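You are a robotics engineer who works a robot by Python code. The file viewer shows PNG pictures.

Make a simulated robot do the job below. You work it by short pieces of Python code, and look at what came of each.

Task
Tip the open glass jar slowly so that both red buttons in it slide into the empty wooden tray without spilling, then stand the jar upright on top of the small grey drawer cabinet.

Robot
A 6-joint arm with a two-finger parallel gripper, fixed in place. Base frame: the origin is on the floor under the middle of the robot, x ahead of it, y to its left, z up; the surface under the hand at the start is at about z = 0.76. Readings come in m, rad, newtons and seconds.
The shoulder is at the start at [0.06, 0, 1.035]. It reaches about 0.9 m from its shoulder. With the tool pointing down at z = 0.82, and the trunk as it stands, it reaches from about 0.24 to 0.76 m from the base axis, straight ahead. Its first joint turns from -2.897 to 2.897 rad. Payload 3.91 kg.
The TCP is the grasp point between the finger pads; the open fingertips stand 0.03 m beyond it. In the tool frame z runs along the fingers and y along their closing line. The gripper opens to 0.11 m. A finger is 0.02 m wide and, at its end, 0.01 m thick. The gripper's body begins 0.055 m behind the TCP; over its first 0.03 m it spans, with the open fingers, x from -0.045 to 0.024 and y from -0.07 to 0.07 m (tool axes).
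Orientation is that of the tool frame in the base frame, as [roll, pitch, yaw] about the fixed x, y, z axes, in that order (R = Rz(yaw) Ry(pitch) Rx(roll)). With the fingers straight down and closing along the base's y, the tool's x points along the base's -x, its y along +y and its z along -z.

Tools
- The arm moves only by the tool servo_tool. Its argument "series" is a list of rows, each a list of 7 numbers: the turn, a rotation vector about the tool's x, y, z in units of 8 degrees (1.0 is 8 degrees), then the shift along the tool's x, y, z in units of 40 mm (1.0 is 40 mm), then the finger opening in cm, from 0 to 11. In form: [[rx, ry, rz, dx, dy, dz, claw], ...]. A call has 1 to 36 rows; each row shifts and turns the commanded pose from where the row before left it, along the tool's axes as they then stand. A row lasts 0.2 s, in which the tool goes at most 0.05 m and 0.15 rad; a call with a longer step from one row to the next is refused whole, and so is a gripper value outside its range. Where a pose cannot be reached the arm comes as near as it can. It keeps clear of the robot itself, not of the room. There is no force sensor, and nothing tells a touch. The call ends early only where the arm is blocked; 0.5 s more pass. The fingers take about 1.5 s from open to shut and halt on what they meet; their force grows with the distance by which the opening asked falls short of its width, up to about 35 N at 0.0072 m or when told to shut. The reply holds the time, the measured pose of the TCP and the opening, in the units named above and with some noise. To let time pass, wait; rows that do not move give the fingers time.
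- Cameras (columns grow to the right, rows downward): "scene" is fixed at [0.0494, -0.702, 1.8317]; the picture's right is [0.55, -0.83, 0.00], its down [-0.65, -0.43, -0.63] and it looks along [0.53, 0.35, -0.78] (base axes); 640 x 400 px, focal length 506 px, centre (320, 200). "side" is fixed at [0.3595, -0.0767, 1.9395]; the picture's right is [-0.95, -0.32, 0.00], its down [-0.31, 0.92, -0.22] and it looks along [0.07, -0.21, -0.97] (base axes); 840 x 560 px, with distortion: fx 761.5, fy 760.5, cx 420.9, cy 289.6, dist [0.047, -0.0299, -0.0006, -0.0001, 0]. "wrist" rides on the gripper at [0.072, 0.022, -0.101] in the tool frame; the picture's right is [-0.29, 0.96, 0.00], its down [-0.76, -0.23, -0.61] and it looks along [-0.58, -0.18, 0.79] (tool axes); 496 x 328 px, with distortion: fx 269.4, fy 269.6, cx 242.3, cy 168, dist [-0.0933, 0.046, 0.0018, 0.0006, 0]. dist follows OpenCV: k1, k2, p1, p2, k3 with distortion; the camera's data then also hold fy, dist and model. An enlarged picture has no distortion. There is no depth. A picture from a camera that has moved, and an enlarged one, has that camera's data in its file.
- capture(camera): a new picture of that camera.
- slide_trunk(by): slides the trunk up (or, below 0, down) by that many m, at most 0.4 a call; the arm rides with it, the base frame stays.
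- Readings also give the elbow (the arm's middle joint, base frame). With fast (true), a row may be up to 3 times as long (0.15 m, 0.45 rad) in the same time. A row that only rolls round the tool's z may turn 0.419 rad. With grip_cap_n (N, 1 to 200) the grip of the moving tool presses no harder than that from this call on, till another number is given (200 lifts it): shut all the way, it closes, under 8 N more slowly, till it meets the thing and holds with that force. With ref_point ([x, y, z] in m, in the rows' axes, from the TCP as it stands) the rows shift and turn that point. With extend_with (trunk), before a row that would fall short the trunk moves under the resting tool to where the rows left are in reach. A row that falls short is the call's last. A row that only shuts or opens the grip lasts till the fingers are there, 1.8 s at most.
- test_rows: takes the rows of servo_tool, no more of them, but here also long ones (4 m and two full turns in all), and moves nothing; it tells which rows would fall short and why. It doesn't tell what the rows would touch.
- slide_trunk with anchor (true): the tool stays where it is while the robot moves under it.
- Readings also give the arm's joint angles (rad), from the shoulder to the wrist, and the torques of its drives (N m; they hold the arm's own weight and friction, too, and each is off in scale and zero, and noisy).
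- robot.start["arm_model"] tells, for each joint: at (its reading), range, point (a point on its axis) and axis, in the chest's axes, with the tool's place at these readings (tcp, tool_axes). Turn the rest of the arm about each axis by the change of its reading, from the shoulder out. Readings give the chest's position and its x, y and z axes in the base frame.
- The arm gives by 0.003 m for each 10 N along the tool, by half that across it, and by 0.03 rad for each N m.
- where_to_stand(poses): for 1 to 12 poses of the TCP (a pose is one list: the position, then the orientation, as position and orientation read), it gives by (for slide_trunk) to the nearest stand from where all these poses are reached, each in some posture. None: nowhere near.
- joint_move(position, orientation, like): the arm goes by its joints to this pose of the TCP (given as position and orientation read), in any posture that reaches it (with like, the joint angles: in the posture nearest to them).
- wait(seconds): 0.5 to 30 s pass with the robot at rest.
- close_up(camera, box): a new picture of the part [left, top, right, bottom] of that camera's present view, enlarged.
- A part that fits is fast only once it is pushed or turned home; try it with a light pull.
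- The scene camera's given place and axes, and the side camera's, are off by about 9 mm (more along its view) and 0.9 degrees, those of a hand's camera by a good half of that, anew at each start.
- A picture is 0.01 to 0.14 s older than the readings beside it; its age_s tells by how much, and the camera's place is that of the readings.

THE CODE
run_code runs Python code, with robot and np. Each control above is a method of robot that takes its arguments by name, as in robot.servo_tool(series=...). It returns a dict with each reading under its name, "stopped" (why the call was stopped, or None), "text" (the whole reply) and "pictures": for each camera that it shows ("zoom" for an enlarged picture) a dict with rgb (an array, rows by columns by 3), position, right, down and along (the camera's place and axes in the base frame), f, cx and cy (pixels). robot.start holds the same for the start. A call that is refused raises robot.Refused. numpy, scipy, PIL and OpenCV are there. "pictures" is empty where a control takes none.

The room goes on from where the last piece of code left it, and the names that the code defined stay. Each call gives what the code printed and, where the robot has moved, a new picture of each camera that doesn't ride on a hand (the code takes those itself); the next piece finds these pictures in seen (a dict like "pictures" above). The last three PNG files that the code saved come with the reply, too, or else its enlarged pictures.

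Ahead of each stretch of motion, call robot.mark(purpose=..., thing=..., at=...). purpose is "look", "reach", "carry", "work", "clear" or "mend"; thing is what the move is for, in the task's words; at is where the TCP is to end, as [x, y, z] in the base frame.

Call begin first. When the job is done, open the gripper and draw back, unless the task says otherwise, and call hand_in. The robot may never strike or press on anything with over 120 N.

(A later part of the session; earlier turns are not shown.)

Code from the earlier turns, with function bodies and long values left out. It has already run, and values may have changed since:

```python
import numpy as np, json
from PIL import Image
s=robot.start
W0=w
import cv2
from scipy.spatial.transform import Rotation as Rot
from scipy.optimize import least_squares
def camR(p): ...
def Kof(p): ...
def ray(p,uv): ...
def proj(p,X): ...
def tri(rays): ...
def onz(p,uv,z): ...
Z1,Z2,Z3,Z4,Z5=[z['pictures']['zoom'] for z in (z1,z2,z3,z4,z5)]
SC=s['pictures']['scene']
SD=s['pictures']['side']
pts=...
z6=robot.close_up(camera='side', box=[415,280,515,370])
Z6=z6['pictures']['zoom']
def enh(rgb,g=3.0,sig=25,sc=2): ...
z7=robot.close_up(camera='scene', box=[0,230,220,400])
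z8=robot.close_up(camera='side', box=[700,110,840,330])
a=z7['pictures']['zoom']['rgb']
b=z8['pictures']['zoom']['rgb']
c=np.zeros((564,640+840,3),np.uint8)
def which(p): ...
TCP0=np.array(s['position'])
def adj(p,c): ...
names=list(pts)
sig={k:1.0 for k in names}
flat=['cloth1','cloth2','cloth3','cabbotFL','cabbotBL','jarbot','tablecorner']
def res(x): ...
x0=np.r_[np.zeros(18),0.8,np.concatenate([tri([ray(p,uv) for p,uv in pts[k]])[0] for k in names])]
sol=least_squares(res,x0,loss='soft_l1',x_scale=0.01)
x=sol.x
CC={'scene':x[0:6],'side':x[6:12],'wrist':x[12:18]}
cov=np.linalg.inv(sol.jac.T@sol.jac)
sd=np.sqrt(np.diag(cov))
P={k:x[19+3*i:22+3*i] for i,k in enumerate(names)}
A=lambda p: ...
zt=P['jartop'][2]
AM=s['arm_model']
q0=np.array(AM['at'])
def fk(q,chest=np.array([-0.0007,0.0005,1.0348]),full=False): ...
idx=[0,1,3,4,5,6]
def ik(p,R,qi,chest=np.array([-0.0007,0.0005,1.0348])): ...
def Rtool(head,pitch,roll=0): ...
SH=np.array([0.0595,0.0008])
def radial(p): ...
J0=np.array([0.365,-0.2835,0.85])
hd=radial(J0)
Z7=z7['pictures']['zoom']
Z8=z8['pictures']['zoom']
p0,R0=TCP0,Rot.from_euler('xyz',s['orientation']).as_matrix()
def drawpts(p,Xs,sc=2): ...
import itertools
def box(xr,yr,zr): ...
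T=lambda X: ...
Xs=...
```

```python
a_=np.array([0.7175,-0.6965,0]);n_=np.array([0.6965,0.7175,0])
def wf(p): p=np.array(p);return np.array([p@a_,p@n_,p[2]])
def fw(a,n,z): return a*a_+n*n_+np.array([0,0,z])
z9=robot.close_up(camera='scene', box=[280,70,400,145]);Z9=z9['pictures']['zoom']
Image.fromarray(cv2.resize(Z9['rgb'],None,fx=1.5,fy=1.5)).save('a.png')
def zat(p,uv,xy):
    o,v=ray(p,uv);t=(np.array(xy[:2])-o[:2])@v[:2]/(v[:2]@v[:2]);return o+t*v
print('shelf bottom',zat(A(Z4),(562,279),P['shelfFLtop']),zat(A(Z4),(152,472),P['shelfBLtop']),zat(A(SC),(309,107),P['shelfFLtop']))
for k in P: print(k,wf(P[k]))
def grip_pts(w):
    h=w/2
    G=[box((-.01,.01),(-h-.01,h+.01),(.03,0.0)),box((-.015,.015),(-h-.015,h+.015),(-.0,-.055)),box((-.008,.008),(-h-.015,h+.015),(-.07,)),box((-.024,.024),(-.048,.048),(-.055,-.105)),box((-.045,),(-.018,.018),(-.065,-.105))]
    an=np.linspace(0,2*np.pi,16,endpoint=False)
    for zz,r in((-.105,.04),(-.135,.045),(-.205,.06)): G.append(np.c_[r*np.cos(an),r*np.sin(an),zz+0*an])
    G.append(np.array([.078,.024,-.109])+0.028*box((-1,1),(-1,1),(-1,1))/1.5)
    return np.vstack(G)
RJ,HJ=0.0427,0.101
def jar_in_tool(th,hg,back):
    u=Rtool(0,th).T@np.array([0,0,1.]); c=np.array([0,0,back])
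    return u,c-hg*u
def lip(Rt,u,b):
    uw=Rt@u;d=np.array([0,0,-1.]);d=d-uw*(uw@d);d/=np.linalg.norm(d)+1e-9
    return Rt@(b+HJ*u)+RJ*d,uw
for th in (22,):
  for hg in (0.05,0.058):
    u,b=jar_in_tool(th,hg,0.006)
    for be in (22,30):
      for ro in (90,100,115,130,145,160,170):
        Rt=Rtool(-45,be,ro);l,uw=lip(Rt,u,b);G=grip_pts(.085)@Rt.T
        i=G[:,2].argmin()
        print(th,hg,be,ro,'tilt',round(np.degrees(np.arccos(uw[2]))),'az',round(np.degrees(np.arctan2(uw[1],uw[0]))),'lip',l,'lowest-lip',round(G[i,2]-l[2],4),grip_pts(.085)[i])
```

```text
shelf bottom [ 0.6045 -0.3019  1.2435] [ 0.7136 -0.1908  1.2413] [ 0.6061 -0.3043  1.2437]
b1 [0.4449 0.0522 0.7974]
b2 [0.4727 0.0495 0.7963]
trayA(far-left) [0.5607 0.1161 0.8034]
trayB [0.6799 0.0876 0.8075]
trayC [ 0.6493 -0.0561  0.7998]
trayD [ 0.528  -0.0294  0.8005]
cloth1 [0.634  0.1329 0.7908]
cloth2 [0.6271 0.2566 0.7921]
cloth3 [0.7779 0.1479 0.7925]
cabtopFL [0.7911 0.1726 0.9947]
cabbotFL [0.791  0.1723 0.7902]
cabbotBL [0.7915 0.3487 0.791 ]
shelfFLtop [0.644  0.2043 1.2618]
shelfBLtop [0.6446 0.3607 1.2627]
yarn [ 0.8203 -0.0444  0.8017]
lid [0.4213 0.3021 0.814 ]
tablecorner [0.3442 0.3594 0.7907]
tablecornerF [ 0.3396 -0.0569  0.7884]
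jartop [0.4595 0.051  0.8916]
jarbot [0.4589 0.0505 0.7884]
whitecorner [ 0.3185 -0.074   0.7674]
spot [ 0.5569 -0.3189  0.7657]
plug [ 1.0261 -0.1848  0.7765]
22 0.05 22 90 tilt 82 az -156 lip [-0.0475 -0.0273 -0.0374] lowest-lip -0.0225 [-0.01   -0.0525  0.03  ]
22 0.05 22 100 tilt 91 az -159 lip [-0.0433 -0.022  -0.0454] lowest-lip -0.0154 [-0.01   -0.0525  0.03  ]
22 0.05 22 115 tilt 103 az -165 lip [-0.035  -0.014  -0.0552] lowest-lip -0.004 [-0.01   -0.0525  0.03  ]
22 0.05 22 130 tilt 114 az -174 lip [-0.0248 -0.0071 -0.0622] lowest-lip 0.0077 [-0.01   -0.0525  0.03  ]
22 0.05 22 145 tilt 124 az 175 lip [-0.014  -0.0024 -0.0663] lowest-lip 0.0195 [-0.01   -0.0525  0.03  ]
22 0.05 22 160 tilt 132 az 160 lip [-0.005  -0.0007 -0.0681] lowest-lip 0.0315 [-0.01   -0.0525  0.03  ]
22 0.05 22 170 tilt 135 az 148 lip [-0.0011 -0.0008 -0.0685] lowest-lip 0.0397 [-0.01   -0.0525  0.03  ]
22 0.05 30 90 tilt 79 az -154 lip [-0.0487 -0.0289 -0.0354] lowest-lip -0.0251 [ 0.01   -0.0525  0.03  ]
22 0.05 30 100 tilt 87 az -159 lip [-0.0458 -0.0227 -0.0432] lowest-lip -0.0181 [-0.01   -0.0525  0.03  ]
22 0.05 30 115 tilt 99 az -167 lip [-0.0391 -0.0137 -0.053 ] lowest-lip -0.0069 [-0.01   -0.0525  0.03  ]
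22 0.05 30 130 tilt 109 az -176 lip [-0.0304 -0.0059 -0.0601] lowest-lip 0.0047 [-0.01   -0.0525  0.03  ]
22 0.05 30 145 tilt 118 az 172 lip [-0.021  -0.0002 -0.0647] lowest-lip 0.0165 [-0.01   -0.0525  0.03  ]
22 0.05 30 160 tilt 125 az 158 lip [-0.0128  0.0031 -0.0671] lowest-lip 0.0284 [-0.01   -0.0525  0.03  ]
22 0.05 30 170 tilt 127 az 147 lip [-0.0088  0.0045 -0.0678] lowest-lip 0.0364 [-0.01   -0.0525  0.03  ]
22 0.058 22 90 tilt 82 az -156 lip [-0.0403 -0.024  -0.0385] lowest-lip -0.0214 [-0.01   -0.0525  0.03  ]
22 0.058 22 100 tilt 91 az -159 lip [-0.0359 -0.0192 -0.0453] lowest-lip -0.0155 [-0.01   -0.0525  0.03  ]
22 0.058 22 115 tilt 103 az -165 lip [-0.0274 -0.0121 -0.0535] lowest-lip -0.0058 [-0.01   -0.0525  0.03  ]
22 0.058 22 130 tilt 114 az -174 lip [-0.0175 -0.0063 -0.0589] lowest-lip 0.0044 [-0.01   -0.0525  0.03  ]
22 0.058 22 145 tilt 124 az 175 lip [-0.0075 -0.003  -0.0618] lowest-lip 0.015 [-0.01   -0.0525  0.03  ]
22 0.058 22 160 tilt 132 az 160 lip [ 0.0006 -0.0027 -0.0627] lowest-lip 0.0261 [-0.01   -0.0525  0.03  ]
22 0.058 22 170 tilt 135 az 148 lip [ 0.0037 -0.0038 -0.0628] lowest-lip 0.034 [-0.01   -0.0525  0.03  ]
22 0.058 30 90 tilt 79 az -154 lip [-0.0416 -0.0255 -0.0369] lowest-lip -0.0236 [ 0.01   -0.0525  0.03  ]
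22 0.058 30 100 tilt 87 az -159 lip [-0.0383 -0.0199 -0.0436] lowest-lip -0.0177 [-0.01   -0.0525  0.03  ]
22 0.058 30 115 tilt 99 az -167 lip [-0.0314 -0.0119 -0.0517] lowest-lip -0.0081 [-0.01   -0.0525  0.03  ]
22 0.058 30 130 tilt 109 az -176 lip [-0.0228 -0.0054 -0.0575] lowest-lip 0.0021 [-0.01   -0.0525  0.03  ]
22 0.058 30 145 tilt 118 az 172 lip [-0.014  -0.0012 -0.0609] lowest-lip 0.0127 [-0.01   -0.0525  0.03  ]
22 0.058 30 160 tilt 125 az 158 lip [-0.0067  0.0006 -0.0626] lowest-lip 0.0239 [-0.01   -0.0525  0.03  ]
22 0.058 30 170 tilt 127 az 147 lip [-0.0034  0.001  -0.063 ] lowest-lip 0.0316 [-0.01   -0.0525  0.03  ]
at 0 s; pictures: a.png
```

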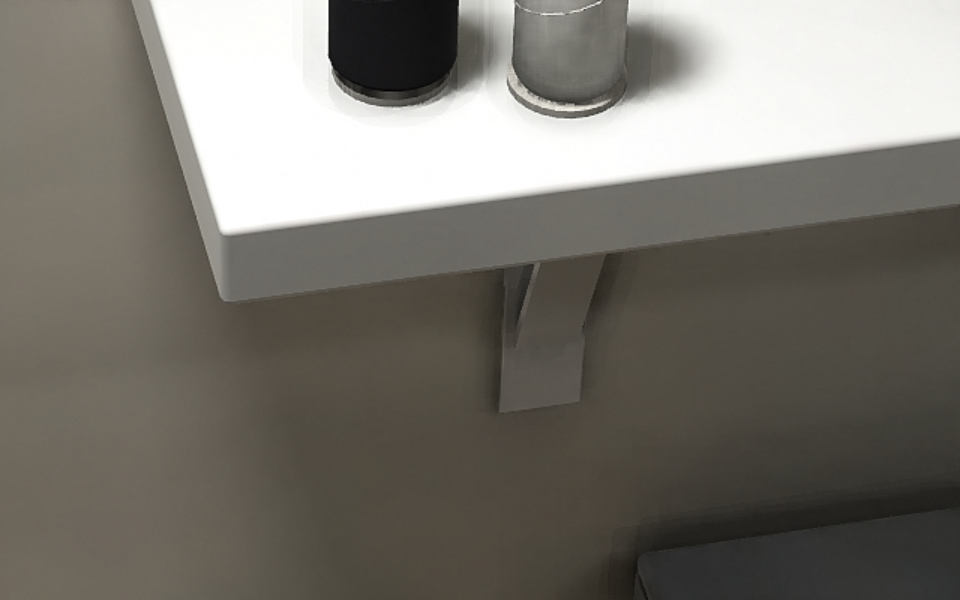

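```python
def onn(p,uv,n):
    o,v=ray(p,uv);return o+v*(n-o@n_)/(v@n_)
print('bracket',[wf(onn(A(Z9),np.array(uv)/1.5,0.357)) for uv in [(500,411),(581,401),(520,345),(583,328)]])
def rows_from(poses,start,claw):
    p,R=start;rows=[]
    for i,(pn,Rn) in enumerate(poses):
        rv=Rot.from_matrix(R.T@Rn).as_rotvec();d=R.T@(pn-p)
        c=claw[i] if hasattr(claw,'__len__') else claw
        rows.append([float(v) for v in np.r_[np.degrees(rv)/8,d/0.04,c]]);p,R=pn,Rn
    return rows
def stepmax(rows):
    r=np.array(rows);return round(np.linalg.norm(r[:,3:6],axis=1).max()*.04,4),round(np.radians(np.linalg.norm(r[:,:3],axis=1).max()*8),4)
def meas(r): return np.array(r['position']),Rot.from_euler('xyz',r['orientation']).as_matrix()
def ease(n,ramp=0.3):
    t=(np.arange(n)+.5)/n;v=np.minimum(1,np.minimum(t,1-t)/ramp);v=np.sin(v*np.pi/2);return np.cumsum(v)/v.sum()
TH=22
top=np.array([0.365,-0.2835,0.89]);hd=radial(top)
Rpre=Rtool(hd,45);ppre=top-0.085*Rpre[:,2]
qpre,e=ik(ppre,Rpre,[0.75,0.4,0,2.3,0,-.5,0]);print(ppre,qpre,e)
qs=np.array(s['joint angles'])
cur=meas(s)
path=[]
for t in ease(20,0.25):
    path.append(fk(qs+(qpre-qs)*t))
# blend out the small model offset at the start
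off=cur[0]-fk(qs)[0]
path=[(p+off*(1-t),R) for (p,R),t in zip(path,ease(20,.25))]
rows=rows_from(path,cur,11);print(stepmax(rows))
for (p,R),t in zip(path,ease(20,.25)): print(p,wf(p),round(np.degrees(np.arcsin(-R[2,2]))),fk(qs+(qpre-qs)*t,full=True)[2][5])
print(robot.test_rows(series=rows)['text'])
```

```text
bracket [array([0.7511, 0.357 , 1.0543]), array([0.7746, 0.357 , 1.0536]), array([0.7559, 0.357 , 1.0778]), array([0.7738, 0.357 , 1.0807])]
[ 0.321  -0.2426  0.9501] [ 0.7499  0.2436  0.      2.3365 -0.0025 -0.2239  0.0025] 3.3326231838268156e-08
(np.float64(0.0344), np.float64(0.0758))
[ 0.1191 -0.3828  1.2913] [ 0.3521 -0.1917  1.2913] 90 [ 0.1183 -0.3797  1.4973]
[ 0.1276 -0.3896  1.2787] [ 0.3629 -0.1907  1.2787] 88 [ 0.1261 -0.3822  1.4846]
[ 0.1411 -0.3988  1.259 ] [ 0.379  -0.1878  1.259 ] 86 [ 0.1381 -0.3847  1.4645]
[ 0.1586 -0.408   1.2342] [ 0.3979 -0.1822  1.2342] 84 [ 0.1532 -0.3855  1.4389]
[ 0.1783 -0.4149  1.2068] [ 0.4169 -0.1736  1.2068] 81 [ 0.1694 -0.3836  1.4102]
[ 0.1981 -0.4186  1.1794] [ 0.4337 -0.1624  1.1794] 78 [ 0.185  -0.3785  1.381 ]
[ 0.2175 -0.4188  1.1525] [ 0.4478 -0.149   1.1525] 76 [ 0.1995 -0.3705  1.3519]
[ 0.2362 -0.4158  1.1265] [ 0.459  -0.1338  1.1265] 73 [ 0.2126 -0.3595  1.3232]
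[ 0.2537 -0.4095  1.1014] [ 0.4673 -0.1171  1.1014] 70 [ 0.224  -0.3459  1.2949]
[ 0.2699 -0.4002  1.0776] [ 0.4724 -0.0991  1.0776] 68 [ 0.2333 -0.3299  1.2675]
[ 0.2844 -0.388   1.0551] [ 0.4743 -0.0804  1.0551] 65 [ 0.2405 -0.3116  1.241 ]
[ 0.2969 -0.3733  1.0342] [ 0.473  -0.0611  1.0342] 62 [ 0.2453 -0.2914  1.2156]
[ 0.3073 -0.3563  1.0151] [ 0.4686 -0.0416  1.0151] 59 [ 0.2474 -0.2696  1.1916]
[ 0.3153 -0.3372  0.9979] [ 0.4611 -0.0223  0.9979] 57 [ 0.247  -0.2466  1.1691]
[ 0.3208 -0.3164  0.9828] [ 0.4506 -0.0036  0.9828] 54 [ 0.2437 -0.2226  1.1483]
[ 0.3238 -0.2946  0.9701] [0.4375 0.0141 0.9701] 51 [ 0.2378 -0.1983  1.1296]
[ 0.3242 -0.274   0.9605] [0.4235 0.0292 0.9605] 49 [ 0.2301 -0.1763  1.1144]
[ 0.3231 -0.2572  0.9544] [0.411  0.0405 0.9544] 47 [ 0.2225 -0.1588  1.1036]
[ 0.3216 -0.2463  0.9511] [0.4023 0.0473 0.9511] 45 [ 0.2169 -0.1477  1.0971]
[ 0.321  -0.2426  0.9501] [0.3993 0.0495 0.9501] 45 [ 0.2148 -0.1438  1.095 ]
every row is in reach
at 0 s; pictures: scene, side
```

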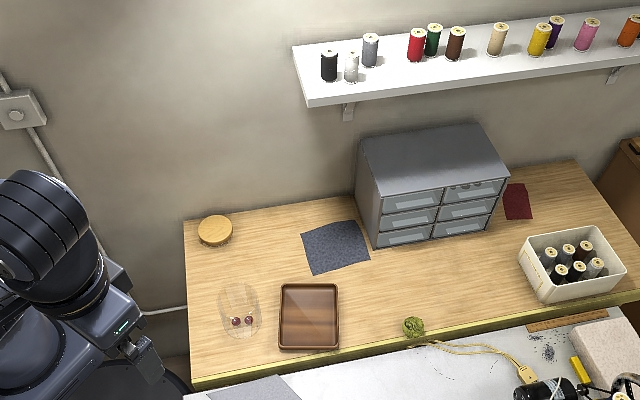

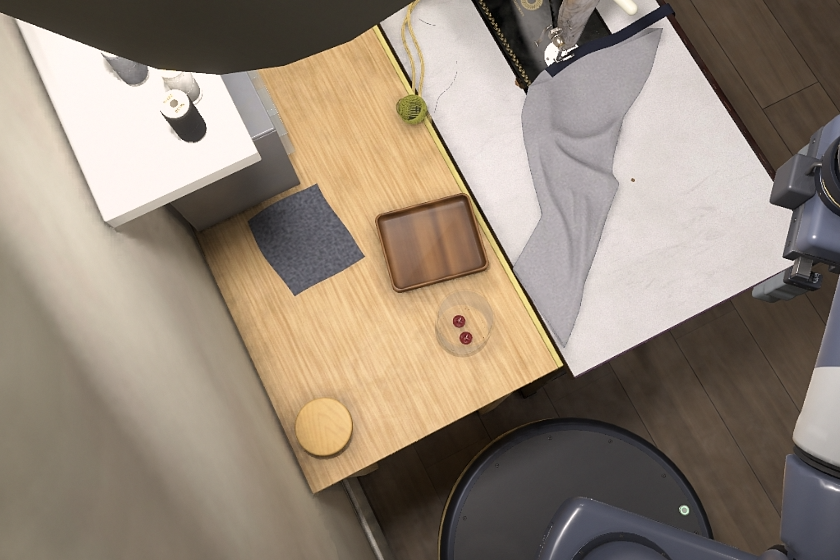

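```python
def ona(p,uv,a):
    o,v=ray(p,uv);return o+v*(a-o@a_)/(v@a_)
print('strut',[wf(ona(A(Z9),np.array(uv)/1.5,0.753)) for uv in [(518,345),(540,263)]])
ZT=0.789;HG=0.056;BK=0.006
def graspose(c,zt,hd,th=TH,hg=HG,bk=BK):
    R=Rtool(hd,th);return np.array([c[0],c[1],zt+hg])-bk*R[:,2],R
pg,Rg=graspose(top,ZT,hd)
qg,e=ik(pg,Rg,[0.75,1,0,2.3,0,-1.3,0]);print(qg)
an=np.linspace(0,2*np.pi,48,endpoint=False)
def jarpts(c,zt): return np.vstack([np.c_[c[0]+RJ*np.cos(an),c[1]+RJ*np.sin(an),zt+h+0*an] for h in np.linspace(0,HJ,11)])
def boxd(X,lo,hi): return np.linalg.norm(np.maximum(0,np.maximum(np.array(lo)-X,X-np.array(hi))),axis=1).min()
def clear(p,R,JP):
    X=(JP-p)@R
    return dict(palm=round(boxd(X,(-.045,-.07,-.135),(.024,.07,-.055)),4),cam=round(np.linalg.norm(X-[.072,.022,-.101],axis=1).min(),3),camw=wf(p+R@[.072,.022,-.101]))
def descent(p0,th0,pg,hd,n=12,bulge=0.012):
    out=[]
    for t in ease(n,0.3):
        R=Rtool(hd,th0+(TH-th0)*t);p=p0+(pg-p0)*t-bulge*np.sin(np.pi*t)*Rtool(hd,0)[:,2]
        out.append((p,R))
    return out
for bulge in (0,0.008):
    D=descent(ppre,45,pg,hd,bulge=bulge);q=qpre
    for p,R in D:
        q,e=ik(p,R,q);W=fk(q,full=True)[2][5]
        print(p,clear(p,R,jarpts(top,ZT)),round(np.linalg.norm(W[:2]-SH),3),q[[1,3,5]])
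    print(robot.test_rows(series=rows+rows_from(D,path[-1],11))['text'])
```

```text
strut [array([0.753 , 0.3486, 1.0856]), array([0.753 , 0.3311, 1.1289])]
[ 0.7496  1.0102  0.      2.2536 -0.0003 -1.309   0.0004]
[ 0.3219 -0.2434  0.9477] {'palm': np.float64(0.1072), 'cam': np.float64(0.16), 'camw': array([0.2776, 0.069 , 0.9671])} 0.212 [ 0.2588  2.3397 -0.2515]
[ 0.3245 -0.2458  0.9411] {'palm': np.float64(0.0992), 'cam': np.float64(0.153), 'camw': array([0.2806, 0.069 , 0.9573])} 0.212 [ 0.3031  2.3476 -0.3296]
[ 0.3283 -0.2493  0.9314] {'palm': np.float64(0.0878), 'cam': np.float64(0.143), 'camw': array([0.2852, 0.0691, 0.9429])} 0.212 [ 0.3712  2.356  -0.4439]
[ 0.3325 -0.2532  0.9205] {'palm': np.float64(0.0753), 'cam': np.float64(0.132), 'camw': array([0.2906, 0.0693, 0.9268])} 0.212 [ 0.4522  2.3607 -0.5721]
[ 0.3367 -0.2572  0.9096] {'palm': np.float64(0.0632), 'cam': np.float64(0.123), 'camw': array([0.2963, 0.0694, 0.9106])} 0.213 [ 0.5364  2.3601 -0.6985]
[ 0.341  -0.2611  0.8987] {'palm': np.float64(0.0516), 'cam': np.float64(0.116), 'camw': array([0.3021, 0.0695, 0.8944])} 0.214 [ 0.6224  2.3541 -0.821 ]
[ 0.3452 -0.2651  0.8878] {'palm': np.float64(0.0405), 'cam': np.float64(0.11), 'camw': array([0.3082, 0.0696, 0.8782])} 0.215 [ 0.7086  2.3425 -0.9382]
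[ 0.3494 -0.269   0.8768] {'palm': np.float64(0.0299), 'cam': np.float64(0.103), 'camw': array([0.3145, 0.0698, 0.862 ])} 0.216 [ 0.7935  2.3255 -1.0487]
[ 0.3537 -0.273   0.8659] {'palm': np.float64(0.02), 'cam': np.float64(0.097), 'camw': array([0.321 , 0.0699, 0.8459])} 0.218 [ 0.8761  2.3032 -1.1516]
[ 0.3574 -0.2765  0.8563] {'palm': np.float64(0.0117), 'cam': np.float64(0.091), 'camw': array([0.327 , 0.07  , 0.8316])} 0.22 [ 0.9469  2.2792 -1.2361]
[ 0.36   -0.2789  0.8496] {'palm': np.float64(0.0064), 'cam': np.float64(0.087), 'camw': array([0.3312, 0.0701, 0.8218])} 0.221 [ 0.9939  2.2606 -1.2905]
[ 0.3609 -0.2797  0.8472] {'palm': np.float64(0.0046), 'cam': np.float64(0.085), 'camw': array([0.3327, 0.0701, 0.8183])} 0.222 [ 1.0102  2.2536 -1.309 ]
every row is in reach
[ 0.3215 -0.243   0.9477] {'palm': np.float64(0.1075), 'cam': np.float64(0.16), 'camw': array([0.277 , 0.069 , 0.9671])} 0.212 [ 0.2576  2.3414 -0.252 ]
[ 0.3229 -0.2443  0.9411] {'palm': np.float64(0.1007), 'cam': np.float64(0.155), 'camw': array([0.2785, 0.069 , 0.9573])} 0.21 [ 0.2991  2.354  -0.332 ]
[ 0.3251 -0.2464  0.9314] {'palm': np.float64(0.091), 'cam': np.float64(0.147), 'camw': array([0.2809, 0.0691, 0.9429])} 0.208 [ 0.3646  2.3688 -0.4502]
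[ 0.3279 -0.249   0.9205] {'palm': np.float64(0.0802), 'cam': np.float64(0.138), 'camw': array([0.2844, 0.0691, 0.9268])} 0.206 [ 0.4451  2.3796 -0.584 ]
[ 0.3312 -0.252   0.9096] {'palm': np.float64(0.0693), 'cam': np.float64(0.131), 'camw': array([0.2887, 0.0692, 0.9106])} 0.205 [ 0.5311  2.3829 -0.7158]
[ 0.3351 -0.2557  0.8987] {'palm': np.float64(0.0583), 'cam': np.float64(0.124), 'camw': array([0.2941, 0.0693, 0.8944])} 0.206 [ 0.6199  2.3781 -0.8424]
[ 0.3397 -0.2599  0.8878] {'palm': np.float64(0.0469), 'cam': np.float64(0.117), 'camw': array([0.3007, 0.0695, 0.8782])} 0.207 [ 0.7089  2.3649 -0.9609]
[ 0.3448 -0.2647  0.8768] {'palm': np.float64(0.0354), 'cam': np.float64(0.11), 'camw': array([0.3082, 0.0696, 0.862 ])} 0.21 [ 0.7957  2.3438 -1.0692]
[ 0.3505 -0.27    0.8659] {'palm': np.float64(0.0239), 'cam': np.float64(0.101), 'camw': array([0.3167, 0.0698, 0.8459])} 0.214 [ 0.8787  2.3155 -1.1665]
[ 0.3558 -0.275   0.8563] {'palm': np.float64(0.0137), 'cam': np.float64(0.093), 'camw': array([0.3248, 0.07  , 0.8316])} 0.218 [ 0.9485  2.2853 -1.2439]
[ 0.3596 -0.2785  0.8496] {'palm': np.float64(0.0069), 'cam': np.float64(0.087), 'camw': array([0.3306, 0.0701, 0.8218])} 0.221 [ 0.9943  2.2622 -1.2925]
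[ 0.3609 -0.2797  0.8472] {'palm': np.float64(0.0046), 'cam': np.float64(0.085), 'camw': array([0.3327, 0.0701, 0.8183])} 0.222 [ 1.0102  2.2536 -1.309 ]
every row is in reach
at 0 s; pictures: scene, side
```

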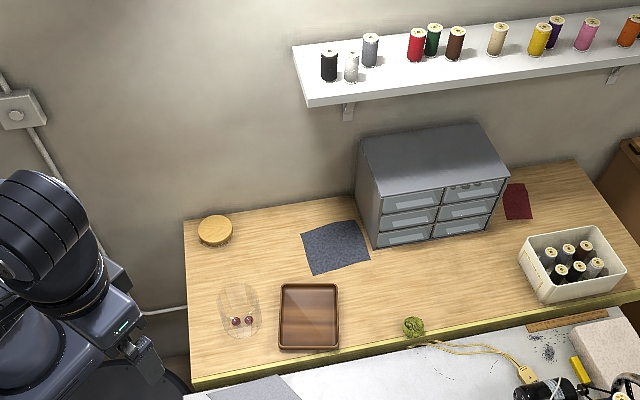

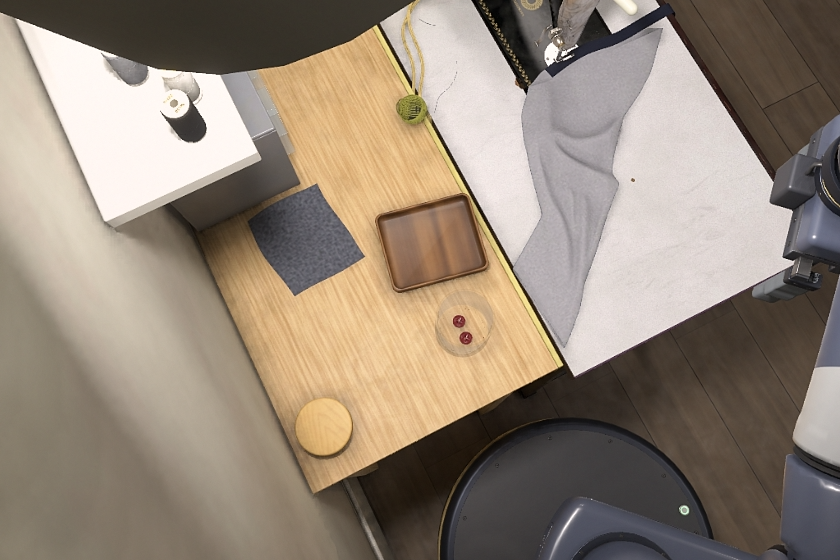

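```python
TH=24;HG=0.060;BK=0.009
robot.mark(purpose='reach',thing='open glass jar',at=[float(v) for v in ppre])
r=robot.servo_tool(series=rows);print(r['text'])
CMD=path[-1]
m=meas(r);print(m[0]-CMD[0],Rot.from_matrix(m[1]@CMD[1].T).as_rotvec())
W1=robot.capture(camera='wrist')['pictures']['wrist']
Image.fromarray(W1['rgb']).resize((1488,984),Image.LANCZOS).save('w1.png')
```

```text
time: 4.5
position: [0.3216, -0.2423, 0.9534]
orientation: [3.141, 0.784, 2.396]
gripper_width: 0.1097
joint angles: [0.75, 0.225, 0.0, 2.337, -0.019, -0.204, 0.016]
joint torques: [-0.21, -8.48, -0.8, -3.04, -0.08, -0.81, 0.03]
elbow: [0.099, -0.0314, 1.3973]
joints allow a turn about the tool's z of: [2.967, -2.967]
trunk travel left (down, up): [-0.475, 0.115]
chest position: [-0.0004, 0.0009, 1.0348]
chest axes: [[1.0, 0.0, -0.0001], [0.0, 1.0, -0.0001], [0.0001, 0.0001, 1.0]]
[0.0006 0.0003 0.0033] [0.0013 0.0007 0.0043]
at 4 s; pictures: scene, side, w1.png
```

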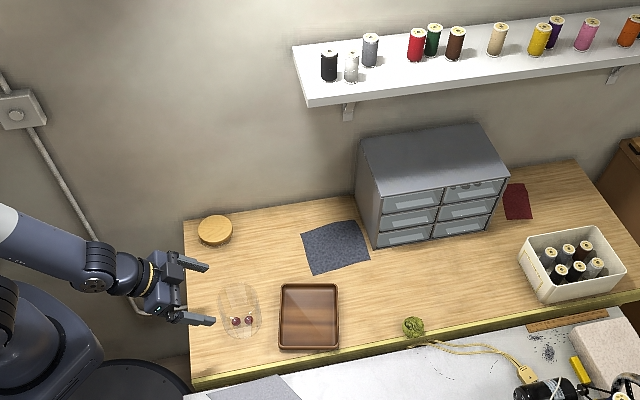

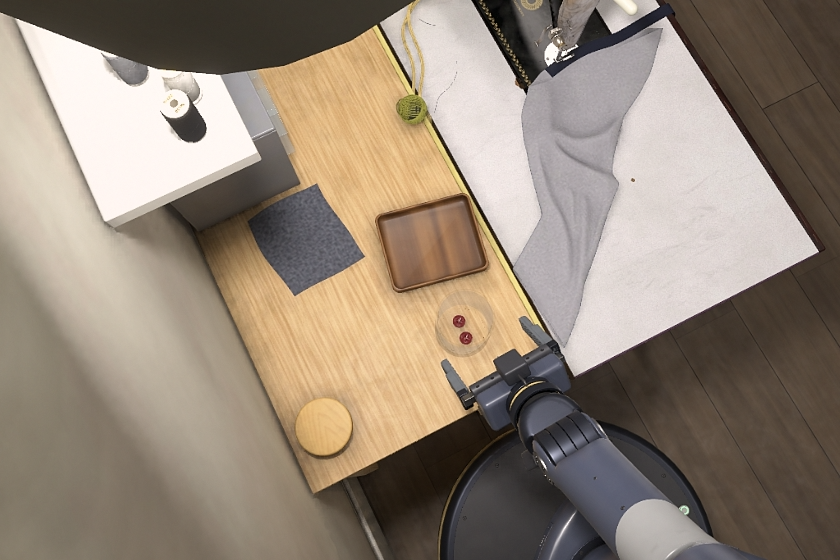

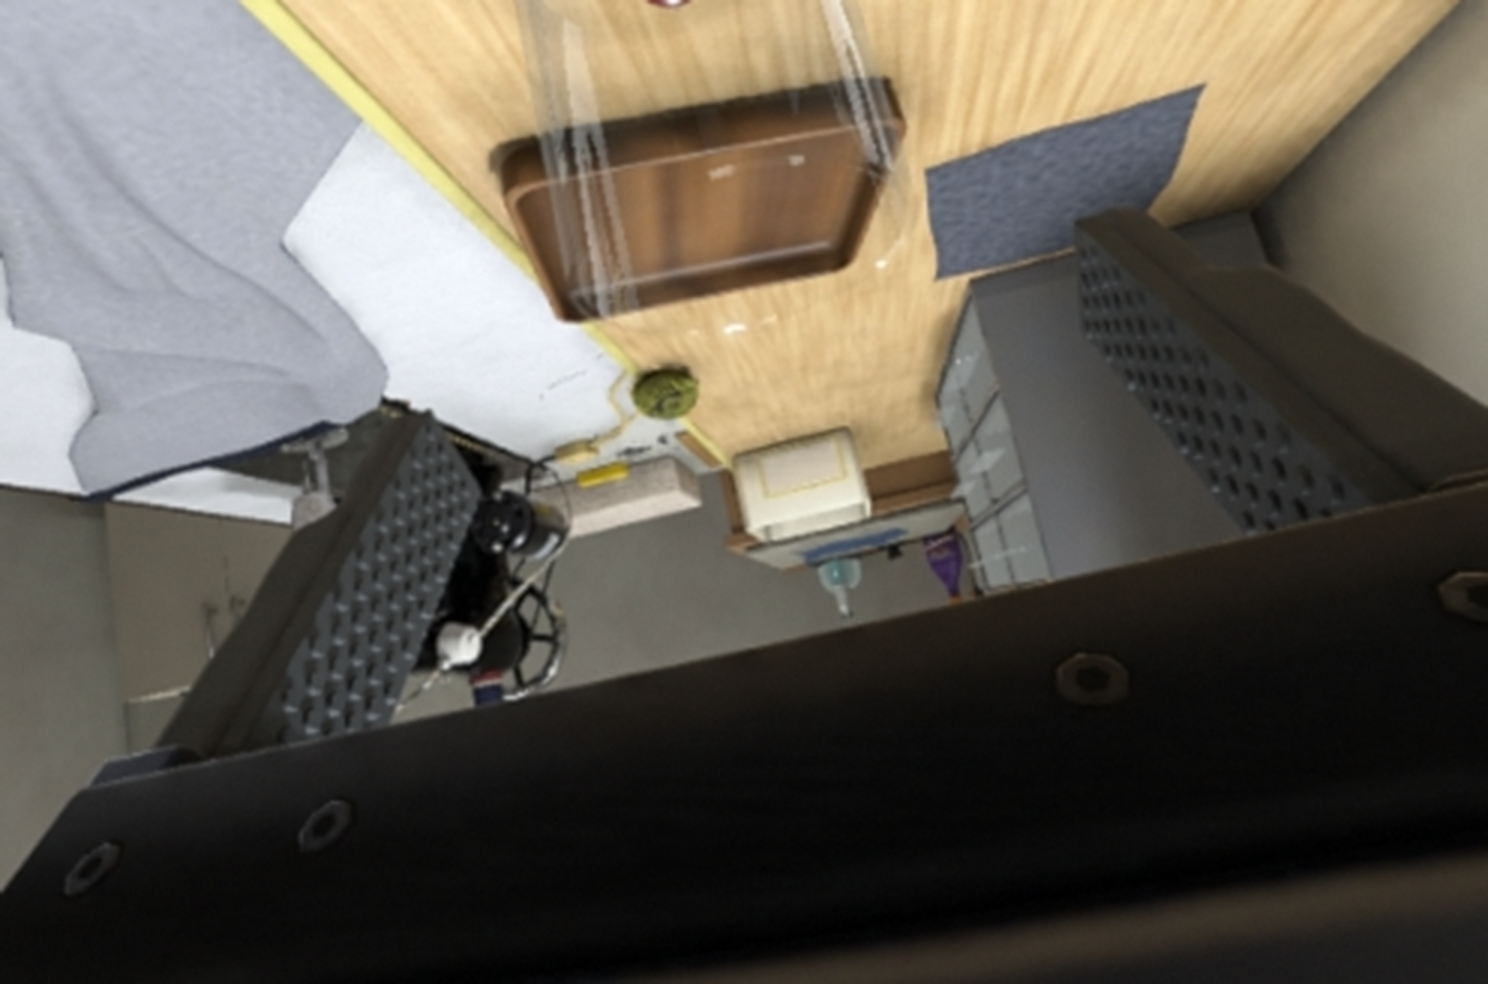

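```python
zw=robot.close_up(camera='wrist', box=[140,0,340,132])['pictures']['zoom']
print(zw['rgb'].shape,{a:b for a,b in zw.items() if a!='rgb'})
ZW1=zw
Image.fromarray(enh(zw['rgb'],2.5,sc=3)).save('a.png')
za=robot.close_up(camera='scene', box=[130,235,290,345])['pictures']['zoom']
zb=robot.close_up(camera='side', box=[420,290,600,440])['pictures']['zoom']
p1,R1=m
T=lambda X:X@R1.T+p1
Xs=[(T(box((-.01,.01),(-.065,-.055,.055,.065),(.03,))),(255,0,0)),(T(box((-.045,),(-.015,.015),(-.065,-.105))),(0,255,255))]
Image.fromarray(drawpts(A(za),Xs)).save('b.png');Image.fromarray(drawpts(A(zb),Xs)).save('c.png')
```

```text
(324, 496, 3) {'position': array([ 0.2478, -0.1427,  0.9739]), 'right': array([0.799 , 0.5653, 0.205 ]), 'down': array([-0.0746, -0.2452,  0.9666]), 'along': array([ 0.5966, -0.7876, -0.1537]), 'f': 626.7, 'cx': 253.9, 'cy': 408.1, 'age_s': 0.051}
at 4 s; pictures: a.png, b.png, c.png
```

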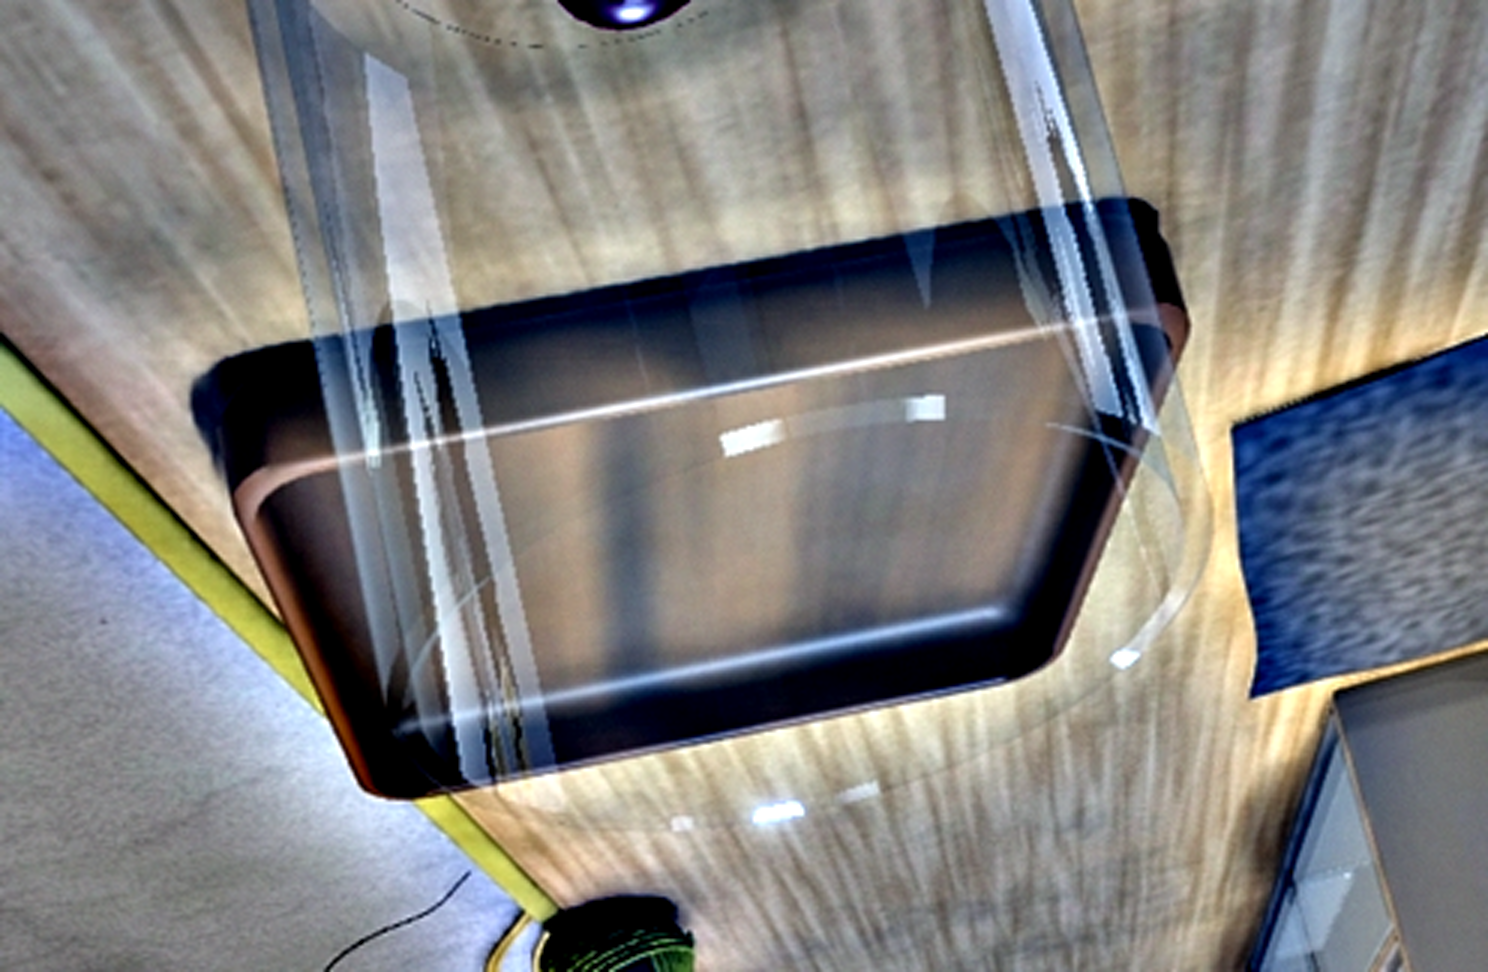

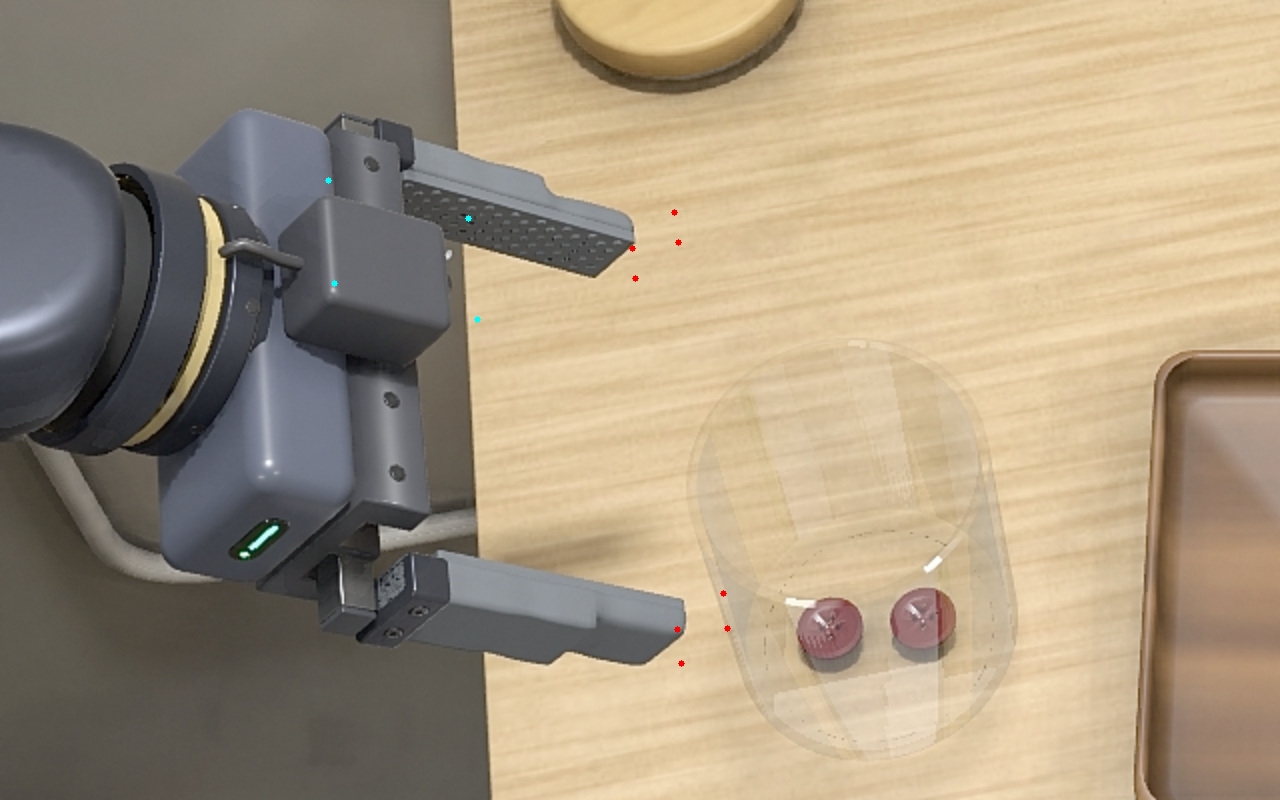

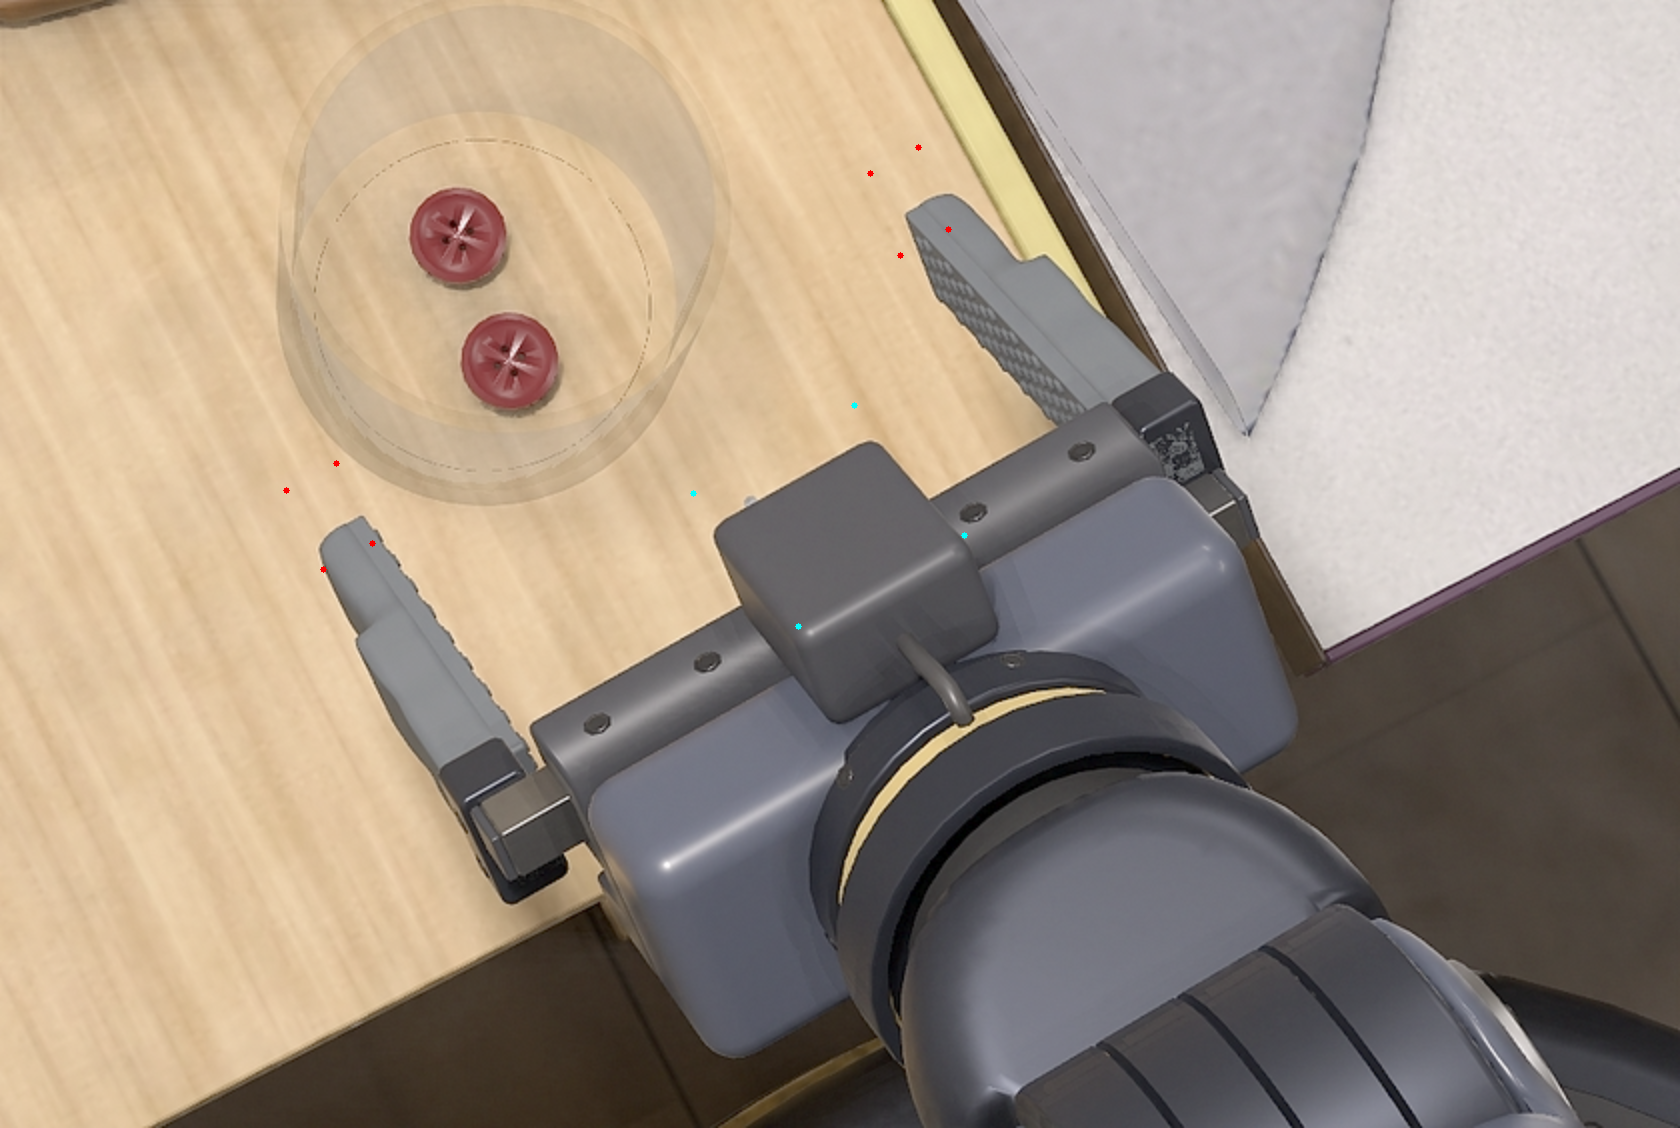

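```python
u3=lambda u,v:((u+.5)/3-.5,(v+.5)/3-.5)
u2=lambda u,v:((u+.5)/2-.5,(v+.5)/2-.5)
for k,uv in dict(cloth1=(927,170),cloth2=(1204,85),cloth3=(937,279),cabbotFL=(972,281),cabbotBL=(1250,212),yarn=(665,393),plug=(575,452),trayB=(842,266),trayC=(567,318),trayD=(510,190)).items():
    pts[k]=pts[k][:3 if k not in('cabbotFL','cabbotBL','plug') else 2]+[(W1,u3(*uv))]
pts['trayA(far-left)']=pts['trayA(far-left)'][:3]+[(W1,u3(897,120))]
for k in ['trayA(far-left)','trayB','trayC','trayD','yarn','plug','lid','tablecornerF','tablecorner']: sig[k]=2.0
toolobs=[((p1,R1),za,u2(634,243),(-1,1)),((p1,R1),za,u2(595,276),(1,1)),((p1,R1),za,u2(684,600),(-1,-1)),
 ((p1,R1),zb,u2(362,517),(-1,1)),((p1,R1),zb,u2(906,214),(-1,-1)),((p1,R1),zb,u2(939,298),(1,-1)),
 ((p1,R1),W1,u3(428,412),(1,-1)),((p1,R1),W1,u3(482,490),(-1,-1)),((p1,R1),W1,u3(1077,222),(1,1)),((p1,R1),W1,u3(1081,330),(-1,1))]
# screws on the hand's rail, seen at two poses
screws=[((p1,R1),za,u2(371,163),0),((p1,R1),za,u2(391,400),2),((p1,R1),za,u2(397,472),3),
 ((p1,R1),zb,u2(596,723),0),((p1,R1),zb,u2(707,662),1),((p1,R1),zb,u2(973,512),2),((p1,R1),zb,u2(1081,451),3),
 ((p0,R0),Z8,u2(748+600,684),0),((p0,R0),Z8,u2(776+600,563),1),((p0,R0),Z8,u2(869+600,162),3)]
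rim=[(ZW1,u3(*uv)) for uv in [(1213,540),(1130,668),(685,833),(930,396),(745,425)]]+[(Z6,np.array(uv)/1.5) for uv in [(352,370),(915,350),(634,81),(634,633)]]+[(Z5,u2(*uv)) for uv in [(379,310),(797,285),(600,115),(570,482)]]
sil=[(ZW1,u3(*uv)) for uv in [(246,0),(315,340),(380,680),(1075,0),(1128,195),(1200,460)]]
names=list(pts)
NX=19+3*len(names)
def res2(x):
    r=list(res(x[:NX]))
    C={'scene':x[0:6],'side':x[6:12],'wrist':x[12:18]};X=x[19:NX].reshape(-1,3)
    tz,tw,sx,sz,sa,sb,rj=x[NX:NX+7]
    r+=[(tz-.03)/.002,(tw-.01)/.001]
    f0={'scene':506.2,'side':761.5,'wrist':269.4}
    for (pp,RR),p,uv,(sx_,sy_) in toolobs:
        n=which(p);r+=list((proj(adj(p,C[n]),pp+RR@[sx_*tw,sy_*.055,tz])[0]-uv)/(p['f']/f0[n])/(1.5 if n=='wrist' else .6))
    for (pp,RR),p,uv,i in screws:
        n=which(p);r+=list((proj(adj(p,C[n]),pp+RR@[sx,[sa,sb,-sb,-sa][i],sz])[0]-uv)/(p['f']/f0[n])/.6)
    jt=X[names.index('jartop')]
    for p,uv in rim: r.append((np.linalg.norm(onz(adj(p,C[which(p)]),uv,jt[2])-jt)-rj)/.0007)
    for p,uv in sil:
        o,v=ray(adj(p,C[which(p)]),uv);d=jt-o;r.append((abs(d[0]*v[1]-d[1]*v[0])/np.linalg.norm(v[:2])-rj)/.0005)
    return np.array(r)
sol2=least_squares(res2,np.r_[x[:NX],.03,.01,-.02,-.063,.042,.022,.0427],loss='soft_l1',x_scale=0.01)
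x2=sol2.x;CC={'scene':x2[0:6],'side':x2[6:12],'wrist':x2[12:18]}
sd=np.sqrt(np.diag(np.linalg.inv(sol2.jac.T@sol2.jac)))
print(CC,x2[18],sd[18],sol2.cost,len(sol2.fun),x2[NX:])
P={k:x2[19+3*i:22+3*i] for i,k in enumerate(names)}
for i,k in enumerate(names): print(k,P[k],wf(P[k]),sd[19+3*i:22+3*i])
print(np.round(sol2.fun[-61:],1))
```

```text
{'scene': array([-0.0027,  0.0005,  0.0047,  0.0043, -0.0077, -0.0008]), 'side': array([ 0.0017, -0.0049, -0.0101, -0.0018,  0.0086, -0.0018]), 'wrist': array([-0.0046,  0.0052,  0.0125, -0.0023,  0.002 , -0.007 ])} 0.7885658783021279 0.0015636125489263749 33.22202130887476 228 [ 0.0282  0.0096 -0.0253 -0.0668  0.0457  0.0251  0.0422]
b1 [ 0.3632 -0.2793  0.7953] [0.4552 0.0526 0.7953] [0.0011 0.0012 0.002 ]
b2 [ 0.3812 -0.3007  0.7943] [0.4829 0.0497 0.7943] [0.0011 0.0012 0.002 ]
trayA(far-left) [ 0.4881 -0.3158  0.805 ] [0.5702 0.1134 0.805 ] [0.0026 0.002  0.0026]
trayB [ 0.5557 -0.419   0.8041] [0.6905 0.0864 0.8041] [0.0021 0.0022 0.0027]
trayC [ 0.4329 -0.4981  0.8033] [ 0.6576 -0.0559  0.8033] [0.002  0.0025 0.003 ]
trayD [ 0.3653 -0.3951  0.8059] [ 0.5373 -0.0291  0.8059] [0.0017 0.0023 0.0026]
cloth1 [ 0.5548 -0.3544  0.7887] [0.6449 0.1322 0.7887] [0.0013 0.0016 0.0015]
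cloth2 [ 0.6371 -0.2611  0.7883] [0.639  0.2564 0.7883] [0.0019 0.0017 0.0017]
cloth3 [ 0.6687 -0.4445  0.7886] [0.7894 0.1469 0.7886] [0.0017 0.002  0.002 ]
cabtopFL [ 0.694  -0.436   0.9933] [0.8016 0.1706 0.9933] [0.0015 0.0017 0.0025]
cabbotFL [ 0.6941 -0.4364  0.7892] [0.802  0.1704 0.7892] [0.0014 0.0018 0.0016]
cabbotBL [ 0.819  -0.3109  0.79  ] [0.8042 0.3474 0.79  ] [0.0019 0.0021 0.0019]
shelfFLtop [ 0.6085 -0.3091  1.2614] [0.6519 0.202  1.2614] [0.0015 0.0014 0.0022]
shelfBLtop [ 0.719  -0.1982  1.2616] [0.6539 0.3586 1.2616] [0.002  0.0017 0.0027]
yarn [ 0.5627 -0.6113  0.8005] [ 0.8295 -0.0467  0.8005] [0.0022 0.0026 0.0032]
lid [ 0.5216 -0.0845  0.811 ] [0.4331 0.3027 0.811 ] [0.0027 0.0024 0.0073]
tablecorner [0.5067 0.0102 0.7884] [0.3565 0.3602 0.7884] [0.0024 0.0024 0.0025]
tablecornerF [ 0.2119 -0.2833  0.7862] [ 0.3494 -0.0557  0.7862] [0.0019 0.002  0.0059]
jartop [ 0.3723 -0.29    0.8916] [0.4691 0.0512 0.8916] [0.0009 0.001  0.0012]
jarbot [ 0.3719 -0.2902  0.7865] [0.469  0.0508 0.7865] [0.0011 0.0012 0.002 ]
whitecorner [ 0.1851 -0.2807  0.7652] [ 0.3283 -0.0725  0.7652] [0.0014 0.0013 0.0037]
spot [ 0.1836 -0.6214  0.7646] [ 0.5645 -0.318   0.7646] [0.0013 0.003  0.0067]
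plug [ 0.6132 -0.8568  0.7694] [ 1.0367 -0.1876  0.7694] [0.004  0.0037 0.0046]
[-0.9 -0.4  0.3  0.6 -0.1  1.  -0.6 -0.2  0.8 -0.3 -1.   1.4 -1.8  0.1
  0.5 -0.9 -0.3  0.4 -0.6  0.2 -0.   0.6  0.2 -0.3 -0.  -0.3 -0.1 -0.1
  0.1 -0.2 -0.1 -0.3  0.  -0.1  0.1  0.  -0.2 -0.1 -0.   0.1  0.8  0.1
 -0.5  0.3  1.3  0.6  1.1  0.4  0.2  0.2  0.1  0.3  0.9  0.  -1.3 -0.2
 -0.7 -0.4 -0.2 -0.3 -0.5]
at 4 s; pictures: none, as the robot has not moved
```

```python
rr=robot.capture(camera='wrist');print(rr.get('position'),CMD[0])
ZT=0.7885;RJ=0.0423;HJ=0.103
JC=np.array([0.3715,-0.2895,0.8915]);hd=radial(JC)
pg,Rg=graspose(JC,ZT,hd,TH,HG,BK)
D=descent(CMD[0],45,pg,hd,n=13,bulge=0.005)
print(hd,pg,[clear(p,R,jarpts(JC,ZT)) for p,R in D[-2:]])
rows=rows_from(D,CMD,11);print(stepmax(rows))
t=robot.test_rows(series=rows)['text'];print(t)
if 'every row is in reach' in t:
    robot.mark(purpose='reach',thing='open glass jar',at=[float(v) for v in pg])
    r=robot.servo_tool(series=rows);print(r['text']);CMD=D[-1]
    m=meas(r);print(m[0]-CMD[0],Rot.from_matrix(m[1]@CMD[1].T).as_rotvec())
    rr=robot.capture(camera='wrist');W2=rr['pictures']['wrist'];print(rr.get('position'))
    Image.fromarray(W2['rgb']).resize((1488,984),Image.LANCZOS).save('a.png')
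    za2=robot.close_up(camera='scene', box=[170,260,290,350])['pictures']['zoom']
    zb2=robot.close_up(camera='side', box=[405,275,545,395])['pictures']['zoom']
    Image.fromarray(cv2.resize(za2['rgb'],None,fx=2,fy=2)).save('b.png');Image.fromarray(zb2['rgb']).save('c.png')
```

```text
None [ 0.321  -0.2426  0.9501]
-42.93660822181284 [ 0.3655 -0.2839  0.8522] [{'palm': np.float64(0.0099), 'cam': np.float64(0.091), 'camw': array([0.3363, 0.0702, 0.8303])}, {'palm': np.float64(0.0079), 'cam': np.float64(0.089), 'camw': array([0.338 , 0.0703, 0.8275])}]
(np.float64(0.0118), np.float64(0.0359))
every row is in reach
time: 7.5
position: [0.3645, -0.2841, 0.8525]
orientation: [-3.139, 1.15, 2.4]
gripper_width: 0.1097
joint angles: [0.754, 0.955, 0.0, 2.251, -0.007, -1.216, -0.002]
joint torques: [0.08, -15.83, -0.6, 0.39, 0.01, -1.21, -0.04]
elbow: [0.2653, -0.1927, 1.2686]
joints allow a turn about the tool's z of: [2.967, -2.967]
trunk travel left (down, up): [-0.475, 0.115]
chest position: [0.0013, -0.0014, 1.035]
chest axes: [[1.0, 0.0, -0.0005], [0.0, 1.0, 0.0003], [0.0005, -0.0003, 1.0]]
[-0.001  -0.0002  0.0003] [0.0005 0.0021 0.0054]
None
at 8 s; pictures: scene, side, a.png, b.png, c.png
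```

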